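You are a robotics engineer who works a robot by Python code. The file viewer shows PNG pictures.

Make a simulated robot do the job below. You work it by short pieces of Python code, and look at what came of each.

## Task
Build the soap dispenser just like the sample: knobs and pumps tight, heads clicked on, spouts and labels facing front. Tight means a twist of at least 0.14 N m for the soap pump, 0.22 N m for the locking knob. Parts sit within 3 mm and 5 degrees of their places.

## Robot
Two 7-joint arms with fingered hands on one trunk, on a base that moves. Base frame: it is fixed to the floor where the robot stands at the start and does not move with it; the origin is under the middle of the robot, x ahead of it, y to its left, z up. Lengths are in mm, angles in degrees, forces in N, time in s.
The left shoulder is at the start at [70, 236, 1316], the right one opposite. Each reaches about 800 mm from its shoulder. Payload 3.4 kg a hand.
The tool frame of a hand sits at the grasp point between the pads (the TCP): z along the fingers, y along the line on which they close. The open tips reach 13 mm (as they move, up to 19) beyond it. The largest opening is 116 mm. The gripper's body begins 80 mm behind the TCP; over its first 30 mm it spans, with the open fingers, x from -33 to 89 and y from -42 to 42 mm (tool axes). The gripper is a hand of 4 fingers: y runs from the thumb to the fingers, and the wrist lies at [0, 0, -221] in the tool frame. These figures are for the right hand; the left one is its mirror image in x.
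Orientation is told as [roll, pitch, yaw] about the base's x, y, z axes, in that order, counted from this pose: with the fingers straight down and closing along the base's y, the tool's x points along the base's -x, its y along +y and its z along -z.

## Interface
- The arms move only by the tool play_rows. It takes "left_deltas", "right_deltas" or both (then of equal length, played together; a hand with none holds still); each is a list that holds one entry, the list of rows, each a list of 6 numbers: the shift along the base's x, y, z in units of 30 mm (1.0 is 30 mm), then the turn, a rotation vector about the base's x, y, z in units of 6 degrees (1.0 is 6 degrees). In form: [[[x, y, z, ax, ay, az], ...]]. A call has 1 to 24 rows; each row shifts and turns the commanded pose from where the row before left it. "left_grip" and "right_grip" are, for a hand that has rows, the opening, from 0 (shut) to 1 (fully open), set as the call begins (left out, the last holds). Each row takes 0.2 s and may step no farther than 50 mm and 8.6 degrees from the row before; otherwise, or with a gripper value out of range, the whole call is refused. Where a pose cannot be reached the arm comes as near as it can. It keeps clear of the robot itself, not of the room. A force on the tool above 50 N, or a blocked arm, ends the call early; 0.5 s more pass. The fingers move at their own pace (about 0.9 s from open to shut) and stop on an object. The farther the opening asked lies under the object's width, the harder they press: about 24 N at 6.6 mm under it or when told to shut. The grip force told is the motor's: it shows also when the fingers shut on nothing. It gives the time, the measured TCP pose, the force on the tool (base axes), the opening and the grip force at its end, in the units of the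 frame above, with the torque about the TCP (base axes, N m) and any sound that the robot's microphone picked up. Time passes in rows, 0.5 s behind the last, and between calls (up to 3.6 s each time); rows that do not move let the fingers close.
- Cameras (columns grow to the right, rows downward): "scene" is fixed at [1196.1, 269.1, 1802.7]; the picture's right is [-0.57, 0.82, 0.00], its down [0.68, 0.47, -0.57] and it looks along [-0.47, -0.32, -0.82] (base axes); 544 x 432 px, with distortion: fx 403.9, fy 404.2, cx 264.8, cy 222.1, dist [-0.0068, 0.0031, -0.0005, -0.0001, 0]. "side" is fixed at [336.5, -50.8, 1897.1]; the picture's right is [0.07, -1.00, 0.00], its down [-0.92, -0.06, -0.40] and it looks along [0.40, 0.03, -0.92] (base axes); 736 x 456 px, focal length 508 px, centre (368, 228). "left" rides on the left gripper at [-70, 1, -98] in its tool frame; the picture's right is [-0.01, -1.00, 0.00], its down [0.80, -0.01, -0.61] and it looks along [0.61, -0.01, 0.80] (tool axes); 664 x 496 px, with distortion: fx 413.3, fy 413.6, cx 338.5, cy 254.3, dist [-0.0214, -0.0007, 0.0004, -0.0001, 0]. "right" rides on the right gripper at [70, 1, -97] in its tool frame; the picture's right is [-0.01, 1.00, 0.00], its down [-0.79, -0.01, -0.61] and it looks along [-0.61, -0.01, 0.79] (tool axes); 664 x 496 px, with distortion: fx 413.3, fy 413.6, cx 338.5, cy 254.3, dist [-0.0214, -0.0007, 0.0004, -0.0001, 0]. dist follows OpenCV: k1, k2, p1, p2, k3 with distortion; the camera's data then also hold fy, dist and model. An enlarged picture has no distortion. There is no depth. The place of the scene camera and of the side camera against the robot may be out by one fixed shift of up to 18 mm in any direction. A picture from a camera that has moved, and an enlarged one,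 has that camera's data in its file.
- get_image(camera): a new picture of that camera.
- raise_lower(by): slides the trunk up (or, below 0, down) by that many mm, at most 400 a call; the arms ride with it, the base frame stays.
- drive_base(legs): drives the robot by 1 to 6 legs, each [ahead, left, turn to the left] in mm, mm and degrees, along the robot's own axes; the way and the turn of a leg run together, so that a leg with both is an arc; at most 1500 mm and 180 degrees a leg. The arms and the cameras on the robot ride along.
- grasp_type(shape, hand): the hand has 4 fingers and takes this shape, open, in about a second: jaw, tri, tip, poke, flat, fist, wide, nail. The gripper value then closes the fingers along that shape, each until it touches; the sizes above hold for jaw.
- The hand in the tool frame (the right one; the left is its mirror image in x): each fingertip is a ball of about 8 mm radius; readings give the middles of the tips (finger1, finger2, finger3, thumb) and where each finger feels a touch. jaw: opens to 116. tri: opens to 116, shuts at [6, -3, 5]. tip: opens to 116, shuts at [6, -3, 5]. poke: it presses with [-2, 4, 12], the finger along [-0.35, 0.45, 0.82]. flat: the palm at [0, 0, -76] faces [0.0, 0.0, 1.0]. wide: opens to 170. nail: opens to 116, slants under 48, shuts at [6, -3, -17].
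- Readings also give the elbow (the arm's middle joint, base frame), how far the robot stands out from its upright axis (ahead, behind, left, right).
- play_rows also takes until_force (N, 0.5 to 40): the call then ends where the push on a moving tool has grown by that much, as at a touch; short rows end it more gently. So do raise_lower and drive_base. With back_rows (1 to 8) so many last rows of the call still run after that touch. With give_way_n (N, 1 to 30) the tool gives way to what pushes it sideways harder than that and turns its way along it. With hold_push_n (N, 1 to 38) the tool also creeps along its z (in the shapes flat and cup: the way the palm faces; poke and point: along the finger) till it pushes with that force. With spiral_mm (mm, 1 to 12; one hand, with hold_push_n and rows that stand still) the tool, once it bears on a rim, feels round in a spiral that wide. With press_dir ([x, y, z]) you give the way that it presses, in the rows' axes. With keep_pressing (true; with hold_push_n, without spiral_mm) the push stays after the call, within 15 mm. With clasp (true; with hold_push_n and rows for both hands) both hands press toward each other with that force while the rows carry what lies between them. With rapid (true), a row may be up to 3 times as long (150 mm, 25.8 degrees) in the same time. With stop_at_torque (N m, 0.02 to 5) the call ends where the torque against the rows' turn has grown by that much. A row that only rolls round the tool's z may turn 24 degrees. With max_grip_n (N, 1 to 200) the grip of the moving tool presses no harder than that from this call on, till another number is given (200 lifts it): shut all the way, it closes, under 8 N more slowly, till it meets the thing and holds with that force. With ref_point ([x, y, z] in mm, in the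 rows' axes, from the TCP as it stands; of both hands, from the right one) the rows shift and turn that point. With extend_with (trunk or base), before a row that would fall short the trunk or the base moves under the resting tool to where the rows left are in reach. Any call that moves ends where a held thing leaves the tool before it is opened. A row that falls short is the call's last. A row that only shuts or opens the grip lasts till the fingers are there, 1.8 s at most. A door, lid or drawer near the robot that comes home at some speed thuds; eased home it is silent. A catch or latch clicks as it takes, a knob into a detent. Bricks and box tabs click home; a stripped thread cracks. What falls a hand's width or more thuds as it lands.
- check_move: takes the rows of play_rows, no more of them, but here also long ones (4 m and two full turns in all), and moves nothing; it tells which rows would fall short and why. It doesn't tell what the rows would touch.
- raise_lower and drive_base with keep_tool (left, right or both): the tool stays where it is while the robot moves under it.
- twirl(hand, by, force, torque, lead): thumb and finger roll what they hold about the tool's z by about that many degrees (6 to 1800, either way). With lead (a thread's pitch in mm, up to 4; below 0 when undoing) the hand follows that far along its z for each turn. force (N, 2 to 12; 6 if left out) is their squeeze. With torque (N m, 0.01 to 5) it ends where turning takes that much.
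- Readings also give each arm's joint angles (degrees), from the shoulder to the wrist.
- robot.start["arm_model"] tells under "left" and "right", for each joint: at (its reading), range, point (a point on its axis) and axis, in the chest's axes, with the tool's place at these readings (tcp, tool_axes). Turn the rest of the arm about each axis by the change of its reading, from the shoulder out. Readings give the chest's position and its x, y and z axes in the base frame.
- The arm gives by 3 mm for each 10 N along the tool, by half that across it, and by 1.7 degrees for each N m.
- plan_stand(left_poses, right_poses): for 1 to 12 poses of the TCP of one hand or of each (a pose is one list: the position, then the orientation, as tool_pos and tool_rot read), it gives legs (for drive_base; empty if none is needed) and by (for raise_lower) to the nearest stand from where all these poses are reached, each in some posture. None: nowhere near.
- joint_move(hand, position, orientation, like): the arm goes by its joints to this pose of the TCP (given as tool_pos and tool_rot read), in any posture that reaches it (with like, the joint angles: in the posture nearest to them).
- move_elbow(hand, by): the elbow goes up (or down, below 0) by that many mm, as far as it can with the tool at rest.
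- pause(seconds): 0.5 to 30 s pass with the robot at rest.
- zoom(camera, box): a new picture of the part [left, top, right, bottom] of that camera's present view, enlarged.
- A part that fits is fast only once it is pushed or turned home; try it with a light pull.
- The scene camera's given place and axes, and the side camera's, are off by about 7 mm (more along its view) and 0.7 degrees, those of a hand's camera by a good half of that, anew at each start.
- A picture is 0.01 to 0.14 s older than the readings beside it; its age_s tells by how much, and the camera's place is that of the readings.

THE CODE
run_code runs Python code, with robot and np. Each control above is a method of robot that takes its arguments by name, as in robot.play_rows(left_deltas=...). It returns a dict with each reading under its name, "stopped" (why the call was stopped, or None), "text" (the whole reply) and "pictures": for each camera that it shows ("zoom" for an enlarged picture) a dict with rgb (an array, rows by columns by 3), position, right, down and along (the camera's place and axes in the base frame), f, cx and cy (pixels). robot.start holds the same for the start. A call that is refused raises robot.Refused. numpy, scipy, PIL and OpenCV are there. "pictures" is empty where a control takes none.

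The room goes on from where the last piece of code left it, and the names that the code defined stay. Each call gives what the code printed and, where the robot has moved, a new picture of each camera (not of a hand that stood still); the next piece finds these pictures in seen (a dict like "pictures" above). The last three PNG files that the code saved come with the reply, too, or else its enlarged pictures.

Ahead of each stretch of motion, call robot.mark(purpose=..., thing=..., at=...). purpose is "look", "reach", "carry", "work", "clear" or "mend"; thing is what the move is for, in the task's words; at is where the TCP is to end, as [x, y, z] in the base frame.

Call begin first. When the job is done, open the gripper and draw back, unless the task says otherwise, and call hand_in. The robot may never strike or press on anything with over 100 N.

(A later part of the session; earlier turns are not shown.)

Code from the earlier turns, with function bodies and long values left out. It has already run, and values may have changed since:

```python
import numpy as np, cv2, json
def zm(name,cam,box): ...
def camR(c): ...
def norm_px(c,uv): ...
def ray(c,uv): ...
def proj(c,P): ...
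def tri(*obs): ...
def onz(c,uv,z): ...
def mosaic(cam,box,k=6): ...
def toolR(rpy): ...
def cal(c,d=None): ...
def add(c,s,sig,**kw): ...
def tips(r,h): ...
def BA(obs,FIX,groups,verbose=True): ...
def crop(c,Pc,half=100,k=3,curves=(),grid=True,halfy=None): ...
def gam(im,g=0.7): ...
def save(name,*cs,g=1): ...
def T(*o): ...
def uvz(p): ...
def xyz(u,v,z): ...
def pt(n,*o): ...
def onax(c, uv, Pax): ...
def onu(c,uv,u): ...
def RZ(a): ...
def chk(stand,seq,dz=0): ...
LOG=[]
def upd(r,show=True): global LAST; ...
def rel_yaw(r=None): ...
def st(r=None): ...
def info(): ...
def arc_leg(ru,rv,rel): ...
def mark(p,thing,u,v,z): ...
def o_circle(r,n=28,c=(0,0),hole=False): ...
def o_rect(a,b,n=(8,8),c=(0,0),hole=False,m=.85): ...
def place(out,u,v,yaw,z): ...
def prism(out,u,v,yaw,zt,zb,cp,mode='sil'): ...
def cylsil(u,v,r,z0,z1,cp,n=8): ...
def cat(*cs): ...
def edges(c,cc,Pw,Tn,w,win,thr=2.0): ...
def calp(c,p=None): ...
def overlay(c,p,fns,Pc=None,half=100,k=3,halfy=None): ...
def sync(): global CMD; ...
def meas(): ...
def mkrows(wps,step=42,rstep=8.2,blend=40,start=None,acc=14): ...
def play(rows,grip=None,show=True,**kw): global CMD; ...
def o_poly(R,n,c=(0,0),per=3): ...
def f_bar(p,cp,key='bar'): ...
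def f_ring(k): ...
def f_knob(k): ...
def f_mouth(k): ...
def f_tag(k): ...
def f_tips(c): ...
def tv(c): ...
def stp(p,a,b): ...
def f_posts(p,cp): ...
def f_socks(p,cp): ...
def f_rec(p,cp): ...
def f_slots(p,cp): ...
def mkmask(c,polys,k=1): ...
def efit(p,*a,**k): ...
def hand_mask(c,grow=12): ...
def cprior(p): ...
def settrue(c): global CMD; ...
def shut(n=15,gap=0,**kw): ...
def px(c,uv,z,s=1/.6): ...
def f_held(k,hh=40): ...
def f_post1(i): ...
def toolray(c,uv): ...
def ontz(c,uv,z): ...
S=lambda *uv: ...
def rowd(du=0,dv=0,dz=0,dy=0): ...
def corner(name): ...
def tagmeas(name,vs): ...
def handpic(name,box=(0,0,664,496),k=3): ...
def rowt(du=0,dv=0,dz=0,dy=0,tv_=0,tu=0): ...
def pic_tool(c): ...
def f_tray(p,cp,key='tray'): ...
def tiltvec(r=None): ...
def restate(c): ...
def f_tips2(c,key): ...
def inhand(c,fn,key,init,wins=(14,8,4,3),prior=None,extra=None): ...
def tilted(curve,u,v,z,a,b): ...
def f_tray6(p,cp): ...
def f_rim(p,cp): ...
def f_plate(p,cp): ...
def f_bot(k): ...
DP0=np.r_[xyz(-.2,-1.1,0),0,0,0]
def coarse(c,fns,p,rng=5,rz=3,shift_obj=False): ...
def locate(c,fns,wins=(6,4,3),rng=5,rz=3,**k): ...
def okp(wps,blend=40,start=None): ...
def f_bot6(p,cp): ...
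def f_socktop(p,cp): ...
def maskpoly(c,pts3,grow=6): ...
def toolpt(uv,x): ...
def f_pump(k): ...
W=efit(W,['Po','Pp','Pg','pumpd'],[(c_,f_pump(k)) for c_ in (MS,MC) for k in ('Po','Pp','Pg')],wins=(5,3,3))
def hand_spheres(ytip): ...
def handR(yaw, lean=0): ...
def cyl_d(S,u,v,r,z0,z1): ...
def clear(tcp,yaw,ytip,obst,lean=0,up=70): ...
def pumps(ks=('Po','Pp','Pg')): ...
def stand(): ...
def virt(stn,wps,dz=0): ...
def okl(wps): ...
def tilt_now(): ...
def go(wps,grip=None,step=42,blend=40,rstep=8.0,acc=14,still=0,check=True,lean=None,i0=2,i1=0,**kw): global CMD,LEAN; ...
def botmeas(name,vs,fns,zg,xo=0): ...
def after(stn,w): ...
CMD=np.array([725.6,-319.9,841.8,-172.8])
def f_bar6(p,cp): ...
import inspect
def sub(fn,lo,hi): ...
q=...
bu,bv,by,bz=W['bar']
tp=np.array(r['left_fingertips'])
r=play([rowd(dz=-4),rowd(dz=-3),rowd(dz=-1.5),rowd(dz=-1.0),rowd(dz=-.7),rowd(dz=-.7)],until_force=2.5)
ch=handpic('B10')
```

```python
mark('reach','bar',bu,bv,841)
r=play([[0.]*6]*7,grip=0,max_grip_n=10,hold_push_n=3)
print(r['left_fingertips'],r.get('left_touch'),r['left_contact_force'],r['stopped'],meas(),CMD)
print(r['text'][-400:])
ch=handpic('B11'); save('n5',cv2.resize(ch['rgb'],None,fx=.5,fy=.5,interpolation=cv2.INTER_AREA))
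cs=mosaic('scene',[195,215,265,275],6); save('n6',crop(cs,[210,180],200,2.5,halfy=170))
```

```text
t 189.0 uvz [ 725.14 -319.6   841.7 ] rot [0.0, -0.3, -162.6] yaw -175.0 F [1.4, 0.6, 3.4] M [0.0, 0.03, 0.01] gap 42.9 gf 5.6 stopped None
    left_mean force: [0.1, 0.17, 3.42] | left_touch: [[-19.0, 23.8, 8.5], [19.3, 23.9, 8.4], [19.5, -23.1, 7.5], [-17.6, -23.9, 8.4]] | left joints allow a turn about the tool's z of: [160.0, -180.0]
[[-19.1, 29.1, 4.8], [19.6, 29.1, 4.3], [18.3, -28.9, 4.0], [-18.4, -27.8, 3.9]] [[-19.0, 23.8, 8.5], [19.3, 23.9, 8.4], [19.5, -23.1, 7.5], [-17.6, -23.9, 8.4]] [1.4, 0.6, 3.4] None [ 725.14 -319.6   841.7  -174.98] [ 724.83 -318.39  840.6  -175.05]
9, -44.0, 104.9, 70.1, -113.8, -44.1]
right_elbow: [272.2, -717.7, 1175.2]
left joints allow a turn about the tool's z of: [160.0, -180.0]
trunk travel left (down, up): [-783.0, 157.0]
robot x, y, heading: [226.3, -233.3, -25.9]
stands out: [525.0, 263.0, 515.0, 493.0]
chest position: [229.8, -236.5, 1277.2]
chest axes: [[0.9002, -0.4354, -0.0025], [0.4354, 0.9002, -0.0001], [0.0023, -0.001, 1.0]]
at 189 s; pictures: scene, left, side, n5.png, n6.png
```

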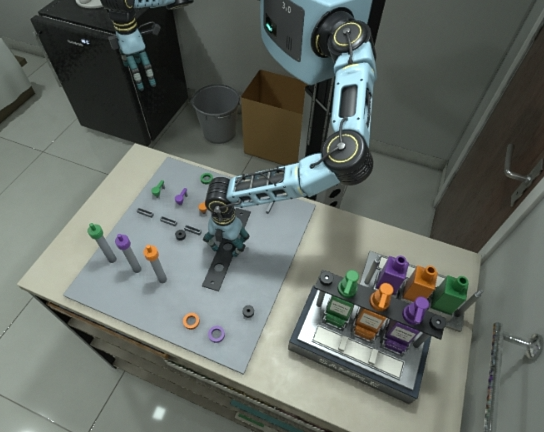

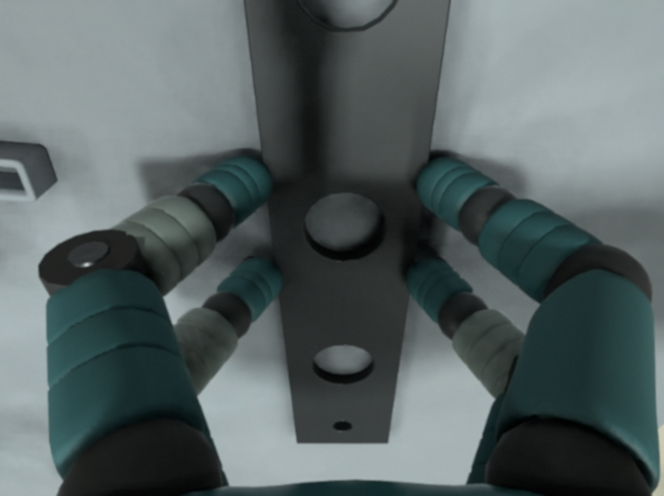

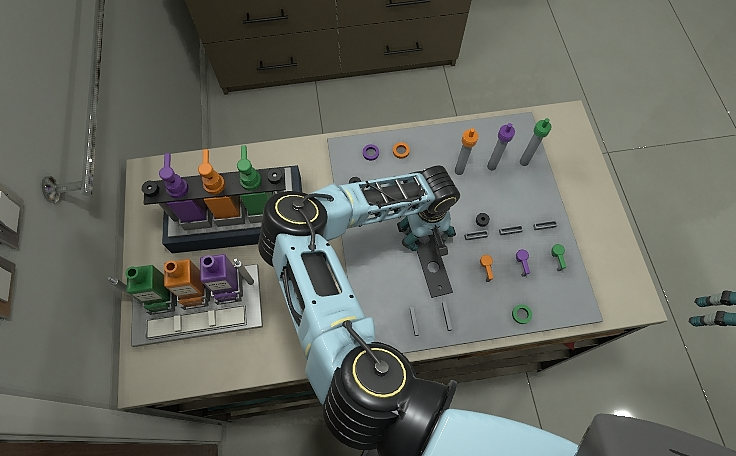

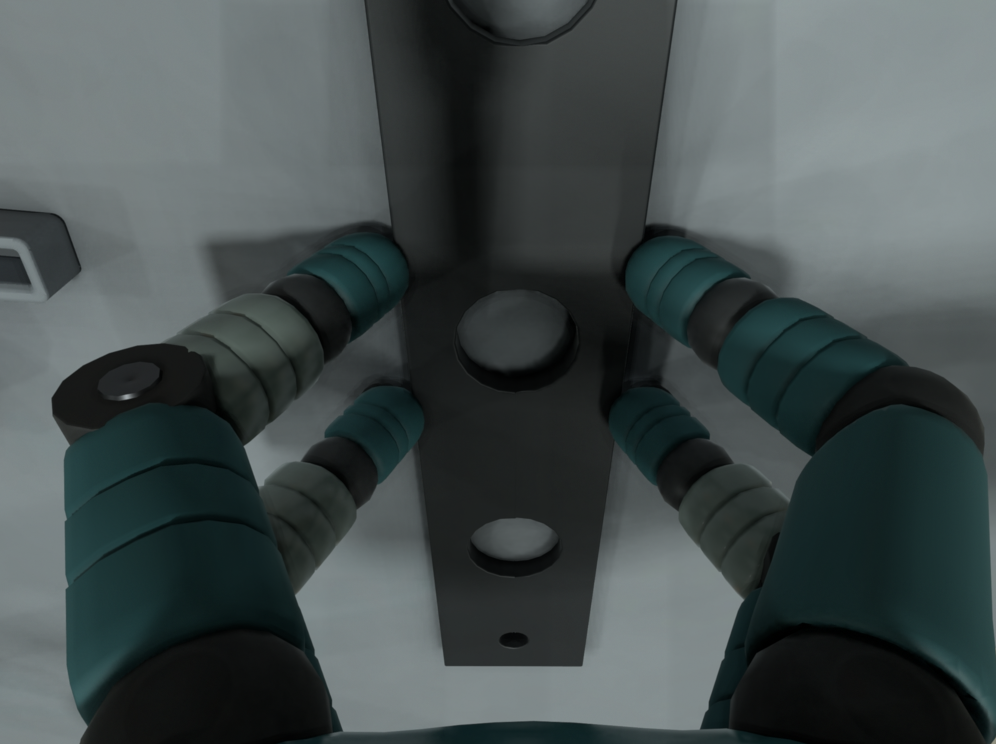

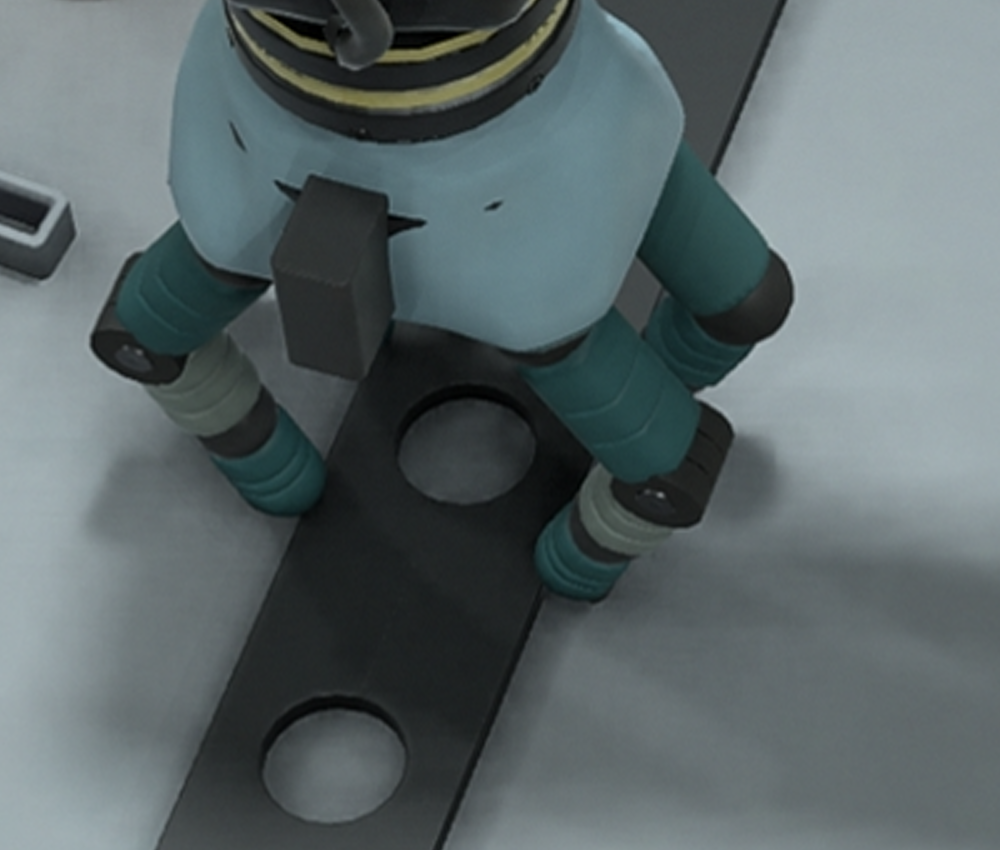

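```python
sync()
mark('carry','bar',682.7,188.8,968)
r=play([rowd(dz=1.5),rowd(dz=2),rowd(dz=3),rowd(dz=4),[0.]*6,[0.]*6])
print(r['left_fingertips'],r.get('left_touch'),r['left_contact_force'],r['stopped'],meas(),CMD)
ch=handpic('B12'); save('n5',cv2.resize(ch['rgb'],None,fx=.5,fy=.5,interpolation=cv2.INTER_AREA))
cs=mosaic('scene',[185,215,265,300],6); save('n6',crop(cs,[230,250],240,2,halfy=250))
```

```text
t 190.6 uvz [ 726.62 -317.98  851.3 ] rot [0.0, -0.3, -162.6] yaw -175.0 F [0.6, 0.3, 0.1] M [0.0, -0.03, 0.02] gap 32.8 gf 9.6 stopped None
    left_mean force: [-0.14, 0.05, -0.88] | left_touch: [[-20.3, 24.4, 12.8], [18.3, 24.2, 13.3], [18.5, -23.9, 13.0], [-17.8, -23.8, 13.2]] | left joints allow a turn about the tool's z of: [160.0, -180.0]
[[-19.5, 21.5, 4.0], [19.4, 21.2, 4.0], [18.7, -22.9, 3.9], [-18.3, -22.8, 3.8]] [[-20.3, 24.4, 12.8], [18.3, 24.2, 13.3], [18.5, -23.9, 13.0], [-17.8, -23.8, 13.2]] [0.6, 0.3, 0.1] None [ 726.62 -317.98  851.3  -174.98] [ 725.14 -319.6   852.2  -174.98]
at 191 s; pictures: scene, left, side, n5.png, n6.png
```

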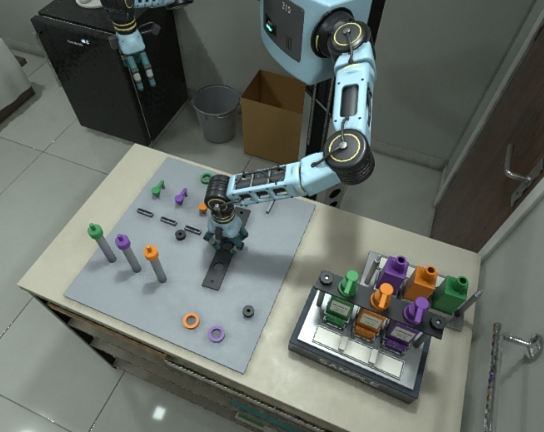

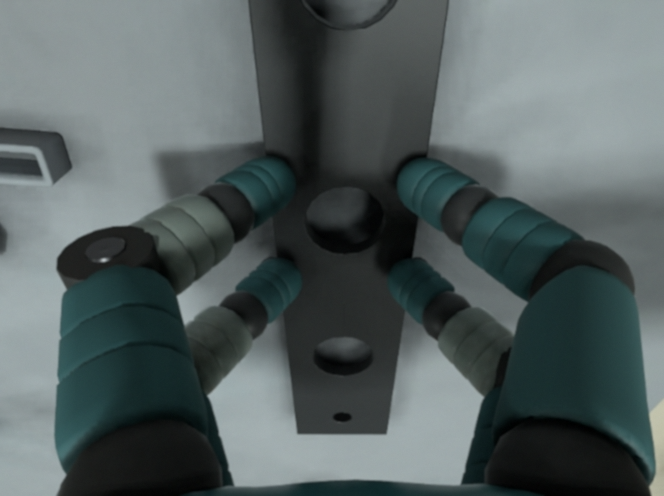

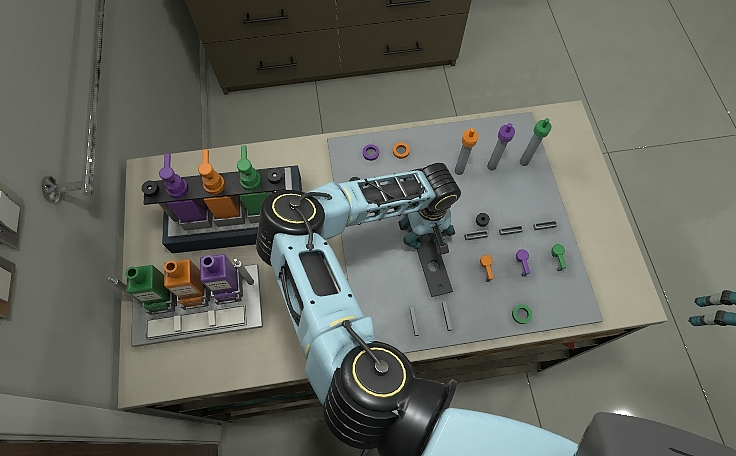

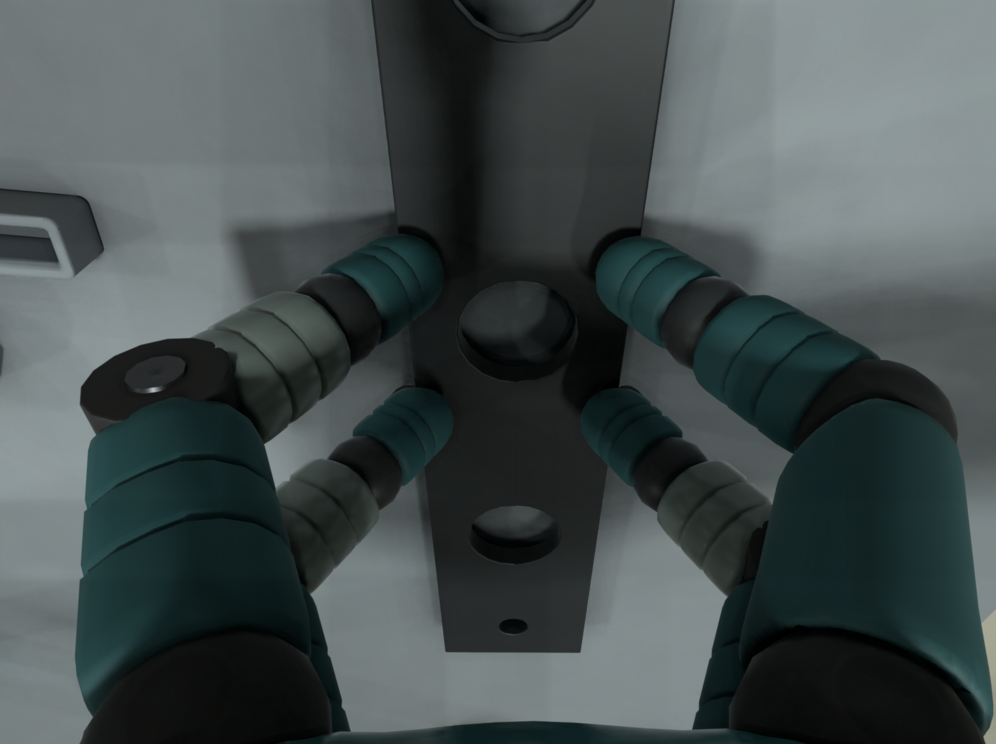

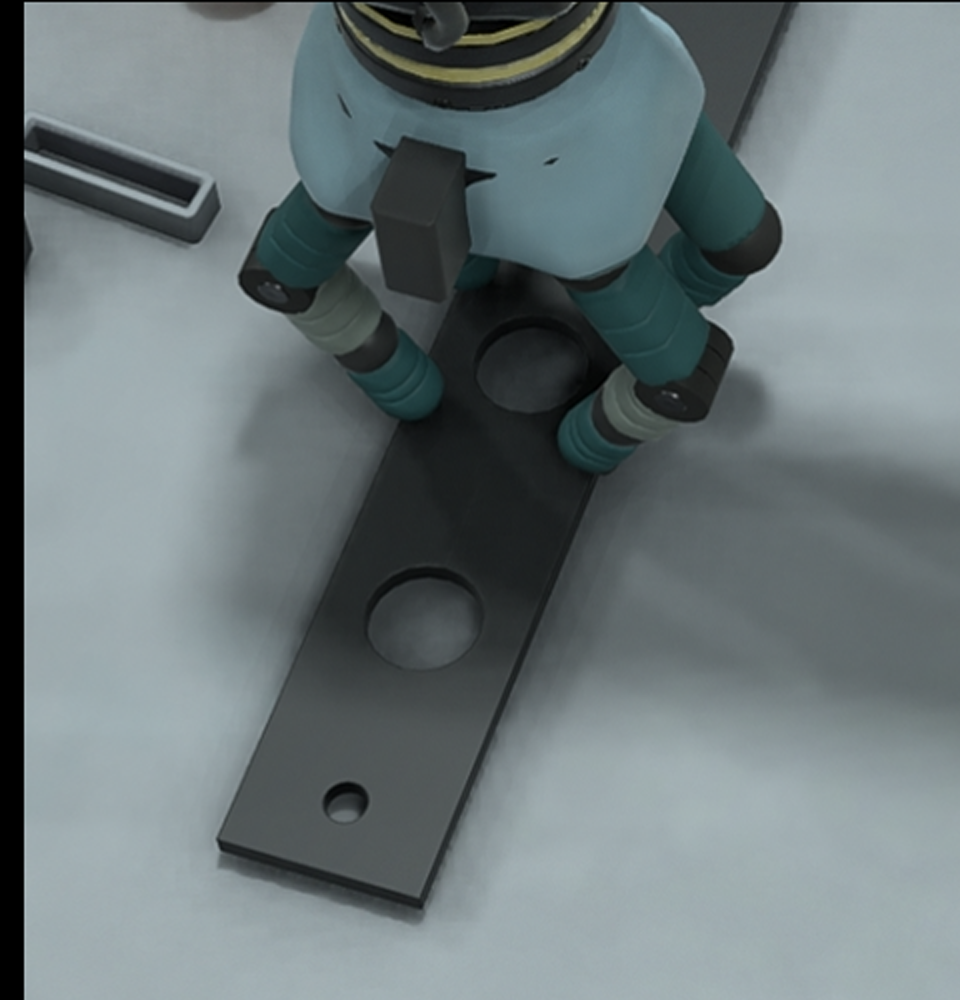

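```python
def barfit(name,init=None):
    c=handpic(name); hand_mask(c,14); c['dp']=DP0.copy()
    t=uvz(c['tcp']); 
    init=np.array([t[0],t[1],rel_yaw()+180,t[2]-12,0,0]) if init is None else init
    p=dict(W); p['r6']=init.copy()
    q=efit(p,['r6'],[(c,f_bar6)],wins=(30,16,8,4,3),prior=lambda p:[(p['r6']-init)/4],thr=1)
    cc=calp(c); 
    # bar centre in the tool frame
    R=toolR(c['state']['left_tool_rot']); Pc=xyz(q['r6'][0],q['r6'][1],q['r6'][3]); d=R.T@(Pc-(c['tcp']+c['dp'][:3]))
    print(name,'r6',q['r6'],'sd',q['_sd']['r6'],'in tool',d,'yaw-rel',q['r6'][2]-rel_yaw())
    return c,q,d
c1,q1,d1=barfit('B13')
r=upd(robot.pause(seconds=4)); print(r['left_fingertips'],r.get('left_touch'))
c2,q2,d2=barfit('B14')
save('n5',overlay(c2,q2,[f_bar6],Pc=[996,744],half=700,k=0.7))
```

```text
fit [(82, 0.43)]
B13 r6 [ 725.71 -318.78    5.24  839.26    0.23    0.52] sd [0.06 0.04 0.03 0.12 0.29 0.07] in tool [-0.36  0.11 11.71] yaw-rel 180.22034760495396
t 194.6 uvz [ 726.55 -317.86  851.3 ] rot [0.0, -0.3, -162.6] yaw -175.0 F [-0.9, 1.0, -0.8] M [-0.01, -0.04, -0.01] gap 32.8 gf 10.0 stopped None
    left_mean force: [-0.12, 0.05, -0.85] | left_touch: [[-20.5, 24.0, 12.8], [18.1, 23.9, 13.3], [18.8, -23.9, 13.1], [-18.0, -24.2, 13.2]]
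[[-19.5, 21.5, 4.0], [19.4, 21.2, 4.0], [18.7, -22.9, 3.9], [-18.3, -22.8, 3.8]] [[-20.5, 24.0, 12.8], [18.1, 23.9, 13.3], [18.8, -23.9, 13.1], [-18.0, -24.2, 13.2]]
fit [(82, 0.43)]
B14 r6 [ 725.64 -318.66    5.23  839.1     0.36    0.4 ] sd [0.06 0.04 0.03 0.12 0.3  0.07] in tool [-0.36  0.12 11.77] yaw-rel 180.21231080389782
at 195 s; pictures: scene, side, n5.png
```

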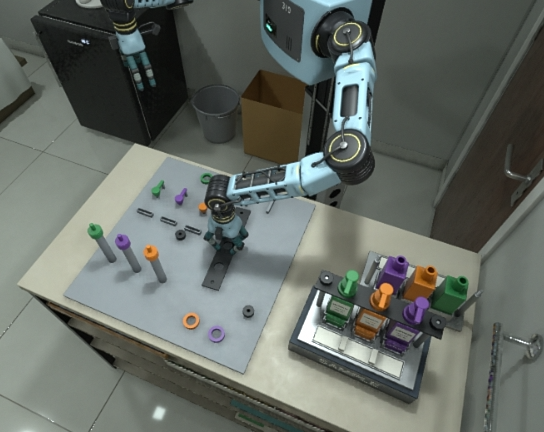

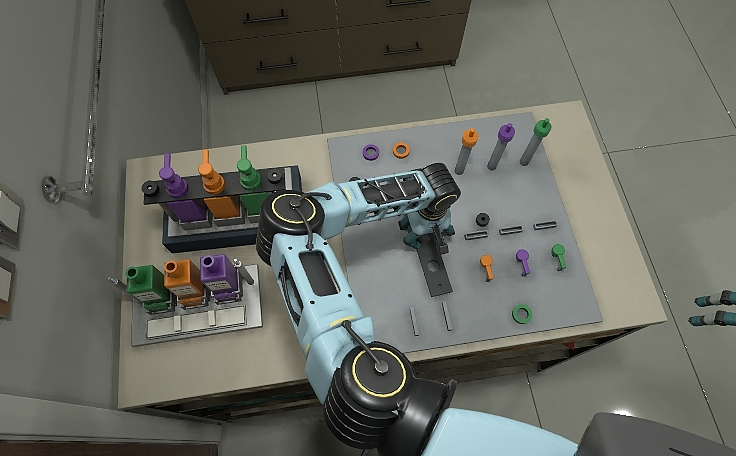

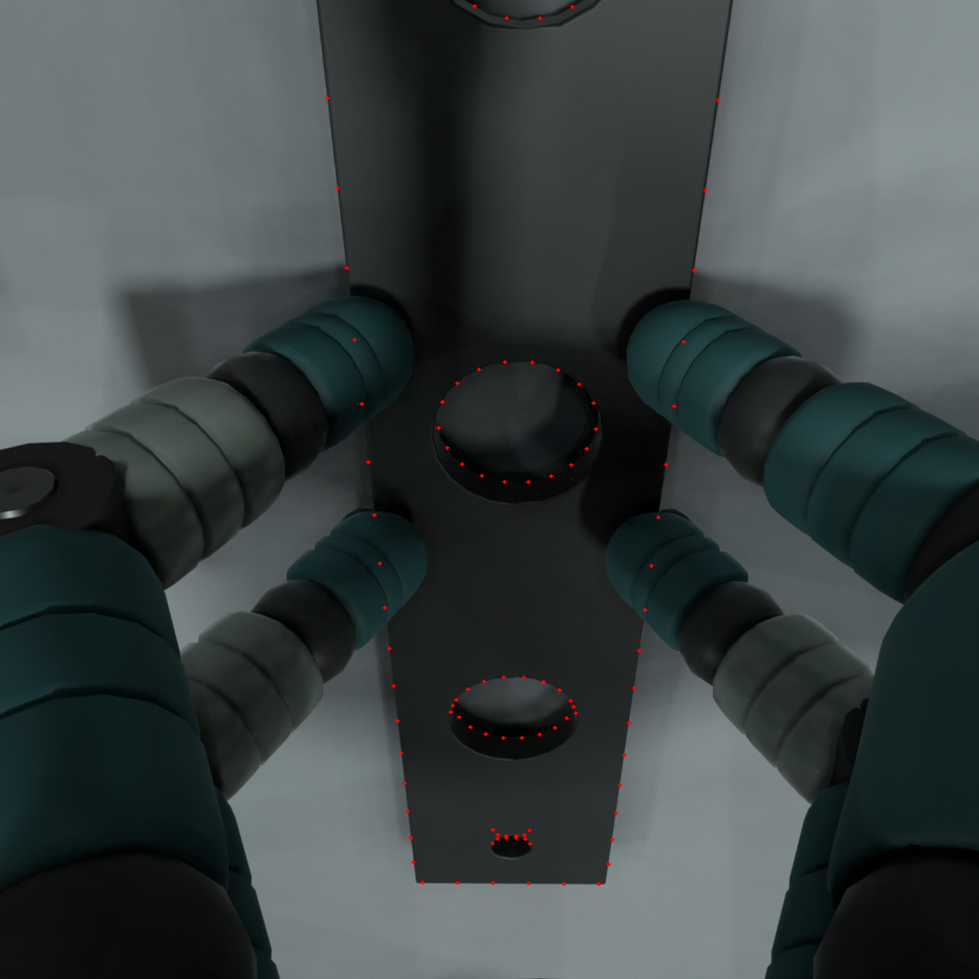

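```python
CMD=np.array([725.6,-318.8,851.6,-175.0])
wps=[(725,-316,885,-175),(716,-262,965,-132),(706,-170,1022,-90.2),(697,60,1028,-90.2),(683,189,1014,-90.2)]
print(okp(wps))
rows,Q=mkrows(wps,38,7.5,40,acc=10); print(len(rows))
# clearance of the bar ends to the sample
for q_ in Q:
    th=np.radians(q_[3]+180); e=q_[:2]+135*np.array([np.cos(th),np.sin(th)])+24*np.array([np.sin(th),-np.cos(th)])
    print(np.round(q_),np.round(e))
```

```text
every row is in reach
24
[ 726. -319.  852. -175.] [ 862. -331.]
[ 725. -318.  861. -175.] [ 862. -329.]
[ 725. -313.  880. -172.] [ 862. -318.]
[ 723. -305.  899. -166.] [ 860. -296.]
[ 722. -296.  915. -159.] [ 856. -270.]
[ 720. -287.  928. -152.] [ 850. -244.]
[ 719. -277.  942. -144.] [ 842. -218.]
[ 717. -266.  955. -137.] [ 832. -192.]
[ 715. -254.  967. -130.] [ 820. -165.]
[ 714. -240.  978. -122.] [ 806. -139.]
[ 712. -225.  988. -115.] [ 791. -113.]
[ 710. -209.  998. -108.] [774. -87.]
[ 708. -191. 1008. -100.] [756. -63.]
[ 706. -164. 1018.  -93.] [738. -30.]
[ 704. -127. 1023.  -90.] [729.   8.]
[ 703.  -90. 1024.  -90.] [727.  45.]
[ 701.  -53. 1025.  -90.] [726.  82.]
[ 700.  -16. 1026.  -90.] [724. 119.]
[ 699.   21. 1027.  -90.] [723. 156.]
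[ 696.   58. 1027.  -90.] [721. 193.]
[ 693.   95. 1024.  -90.] [718. 229.]
[ 689.  131. 1020.  -90.] [714. 266.]
[ 686.  160. 1017.  -90.] [711. 295.]
[ 684.  179. 1015.  -90.] [709. 314.]
[ 683.  189. 1014.  -90.] [707. 324.]
at 195 s; pictures: scene, side
```

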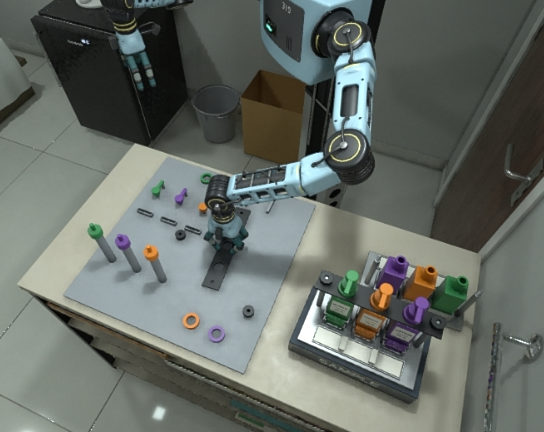

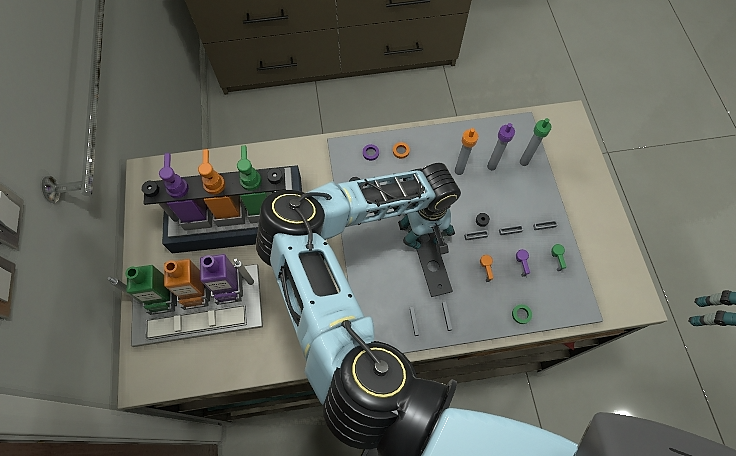

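```python
mark('carry','bar',683,189,1014)
r=go(wps,step=38,rstep=7.5,acc=10)
print(r['left_fingertips'],r.get('left_touch'))
ch=handpic('B15'); save('n5',cv2.resize(ch['rgb'],None,fx=.5,fy=.5,interpolation=cv2.INTER_AREA))
```

```text
t 200.5 uvz [ 681.68  189.05 1017.1 ] rot [0.1, -0.2, -77.9] yaw -90.3 F [-0.3, -0.3, -0.9] M [0.03, 0.0, 0.0] gap 32.5 gf 10.0 stopped None
    left_touch: [[-18.4, 23.5, 12.5], [17.0, 23.8, 13.3], [18.7, -24.3, 13.5], [-17.7, -23.9, 11.4]] | left joints allow a turn about the tool's z of: [160.0, -180.0]
    rows 24 meas-cmd [-1.32  0.05  3.1  -0.08] tilt [ 0.1 -0.2]
[[-19.5, 21.5, 4.0], [19.4, 21.2, 4.0], [19.0, -22.6, 4.3], [-18.3, -22.8, 3.8]] [[-18.4, 23.5, 12.5], [17.0, 23.8, 13.3], [18.7, -24.3, 13.5], [-17.7, -23.9, 11.4]]
at 200 s; pictures: scene, left, side, n5.png
```

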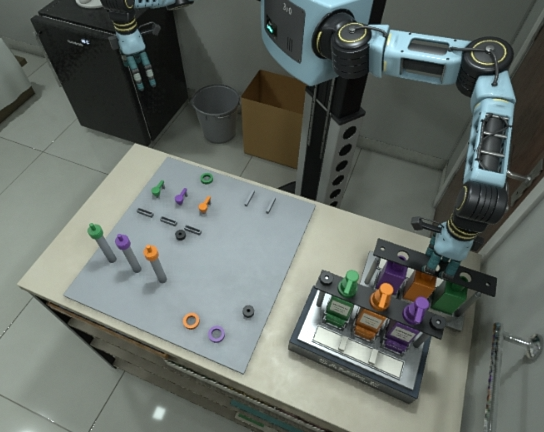

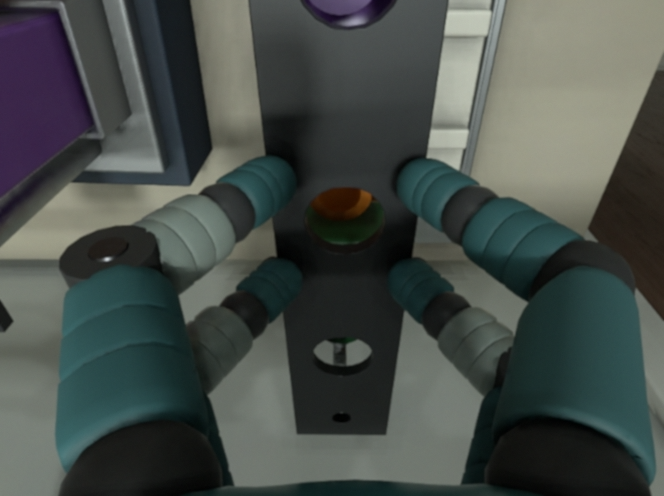

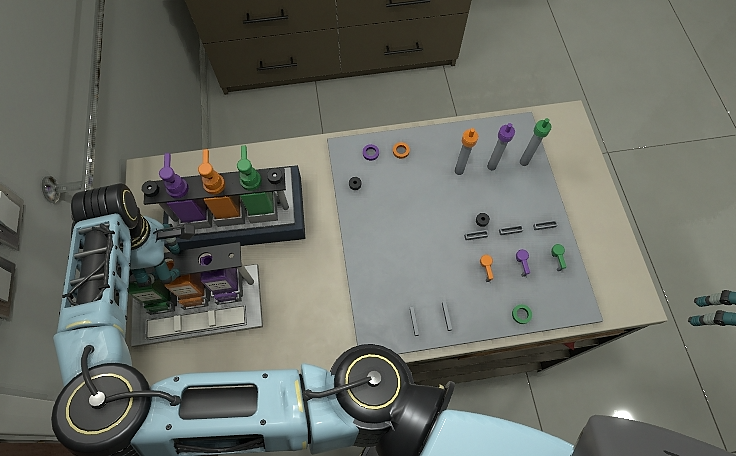

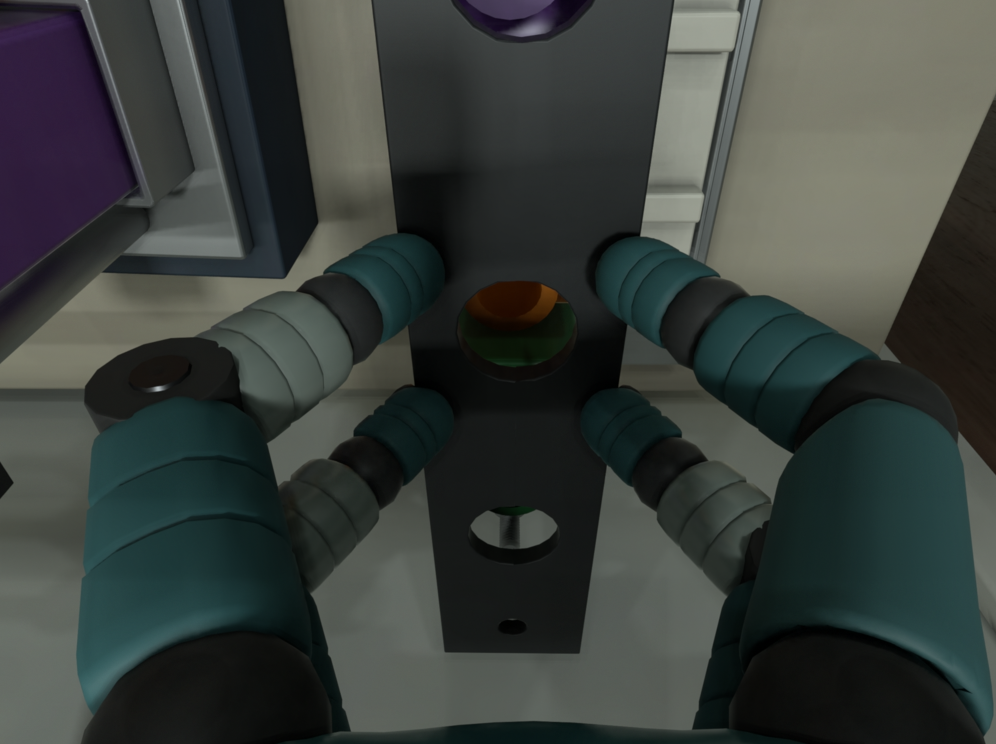

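```python
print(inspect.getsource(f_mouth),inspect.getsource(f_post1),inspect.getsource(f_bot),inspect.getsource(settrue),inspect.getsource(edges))
cs=mosaic('side',[160,230,275,310],6); cc_=mosaic('scene',[365,225,505,325],6)
c,q,d=barfit('B16'); print(uvz(c['tcp']))
p=dict(q); 
for k,v in (('Mp',118.8),('Mo',188.8),('Mg',258.8)): p[k]=np.array([682.7,v,987.3])
fs=[f_bar6,f_mouth('Mp'),f_mouth('Mo'),f_mouth('Mg'),f_posts]
save('n3',overlay(cs,p,fs,Pc=[345,240],half=345,k=2.2,halfy=240))
save('n4',overlay(cc_,p,fs,Pc=[420,300],half=420,k=2,halfy=300))
save('n5',overlay(c,p,fs,Pc=[1000,600],half=400,k=1.1,halfy=600))
```

```text
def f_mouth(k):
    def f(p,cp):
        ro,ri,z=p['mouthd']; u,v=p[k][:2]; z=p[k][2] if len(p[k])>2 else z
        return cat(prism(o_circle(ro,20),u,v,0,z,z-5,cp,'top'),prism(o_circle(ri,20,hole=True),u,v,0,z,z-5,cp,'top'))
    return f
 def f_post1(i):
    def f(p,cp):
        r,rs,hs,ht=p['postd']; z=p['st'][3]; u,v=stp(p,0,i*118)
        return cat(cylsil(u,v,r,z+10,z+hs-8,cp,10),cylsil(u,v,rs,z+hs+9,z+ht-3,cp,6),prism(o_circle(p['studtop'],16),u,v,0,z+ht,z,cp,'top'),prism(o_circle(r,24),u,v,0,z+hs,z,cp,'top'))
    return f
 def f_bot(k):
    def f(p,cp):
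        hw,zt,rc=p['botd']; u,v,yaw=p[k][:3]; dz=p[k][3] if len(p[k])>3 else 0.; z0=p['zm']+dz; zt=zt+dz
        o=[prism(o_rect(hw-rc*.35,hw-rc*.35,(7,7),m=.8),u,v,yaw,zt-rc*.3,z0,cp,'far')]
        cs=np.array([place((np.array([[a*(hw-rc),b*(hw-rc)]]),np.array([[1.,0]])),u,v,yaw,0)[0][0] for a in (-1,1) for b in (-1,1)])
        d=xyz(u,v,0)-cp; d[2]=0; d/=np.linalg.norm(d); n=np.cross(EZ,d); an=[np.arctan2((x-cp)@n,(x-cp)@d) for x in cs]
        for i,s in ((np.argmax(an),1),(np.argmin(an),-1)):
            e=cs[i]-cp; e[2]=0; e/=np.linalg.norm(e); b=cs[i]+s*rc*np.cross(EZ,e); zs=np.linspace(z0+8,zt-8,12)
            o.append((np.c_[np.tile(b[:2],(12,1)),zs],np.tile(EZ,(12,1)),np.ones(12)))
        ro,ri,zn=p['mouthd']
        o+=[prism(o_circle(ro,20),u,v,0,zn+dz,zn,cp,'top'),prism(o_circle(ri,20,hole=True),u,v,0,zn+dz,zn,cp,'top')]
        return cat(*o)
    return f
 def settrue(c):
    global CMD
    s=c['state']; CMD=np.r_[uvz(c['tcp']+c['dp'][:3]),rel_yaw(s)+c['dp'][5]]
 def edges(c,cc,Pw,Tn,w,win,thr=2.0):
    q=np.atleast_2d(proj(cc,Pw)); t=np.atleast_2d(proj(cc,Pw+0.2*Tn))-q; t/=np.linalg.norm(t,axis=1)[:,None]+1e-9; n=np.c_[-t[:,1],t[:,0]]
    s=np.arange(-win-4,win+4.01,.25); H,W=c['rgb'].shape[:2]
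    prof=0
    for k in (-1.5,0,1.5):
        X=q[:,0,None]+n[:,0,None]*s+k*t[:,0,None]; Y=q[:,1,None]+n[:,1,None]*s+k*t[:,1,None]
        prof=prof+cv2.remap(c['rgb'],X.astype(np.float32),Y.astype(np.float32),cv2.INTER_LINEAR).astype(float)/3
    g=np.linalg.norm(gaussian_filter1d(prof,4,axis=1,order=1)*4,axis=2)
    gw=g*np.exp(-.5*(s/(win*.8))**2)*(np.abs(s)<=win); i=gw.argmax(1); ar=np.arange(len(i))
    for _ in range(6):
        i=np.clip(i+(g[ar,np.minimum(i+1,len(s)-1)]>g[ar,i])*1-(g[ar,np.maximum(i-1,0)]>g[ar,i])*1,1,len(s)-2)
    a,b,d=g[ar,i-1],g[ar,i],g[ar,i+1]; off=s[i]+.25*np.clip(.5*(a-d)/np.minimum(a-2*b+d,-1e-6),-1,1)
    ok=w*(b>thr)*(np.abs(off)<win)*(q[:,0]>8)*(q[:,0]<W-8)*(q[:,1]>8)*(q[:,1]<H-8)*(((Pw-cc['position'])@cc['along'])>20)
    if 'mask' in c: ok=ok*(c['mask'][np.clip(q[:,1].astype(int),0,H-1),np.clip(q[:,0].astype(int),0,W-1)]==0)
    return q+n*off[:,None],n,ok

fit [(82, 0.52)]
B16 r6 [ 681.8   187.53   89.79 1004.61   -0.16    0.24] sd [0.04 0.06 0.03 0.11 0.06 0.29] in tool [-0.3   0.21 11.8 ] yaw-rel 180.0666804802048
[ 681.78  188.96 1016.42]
at 200 s; pictures: n3.png, n4.png, n5.png
```

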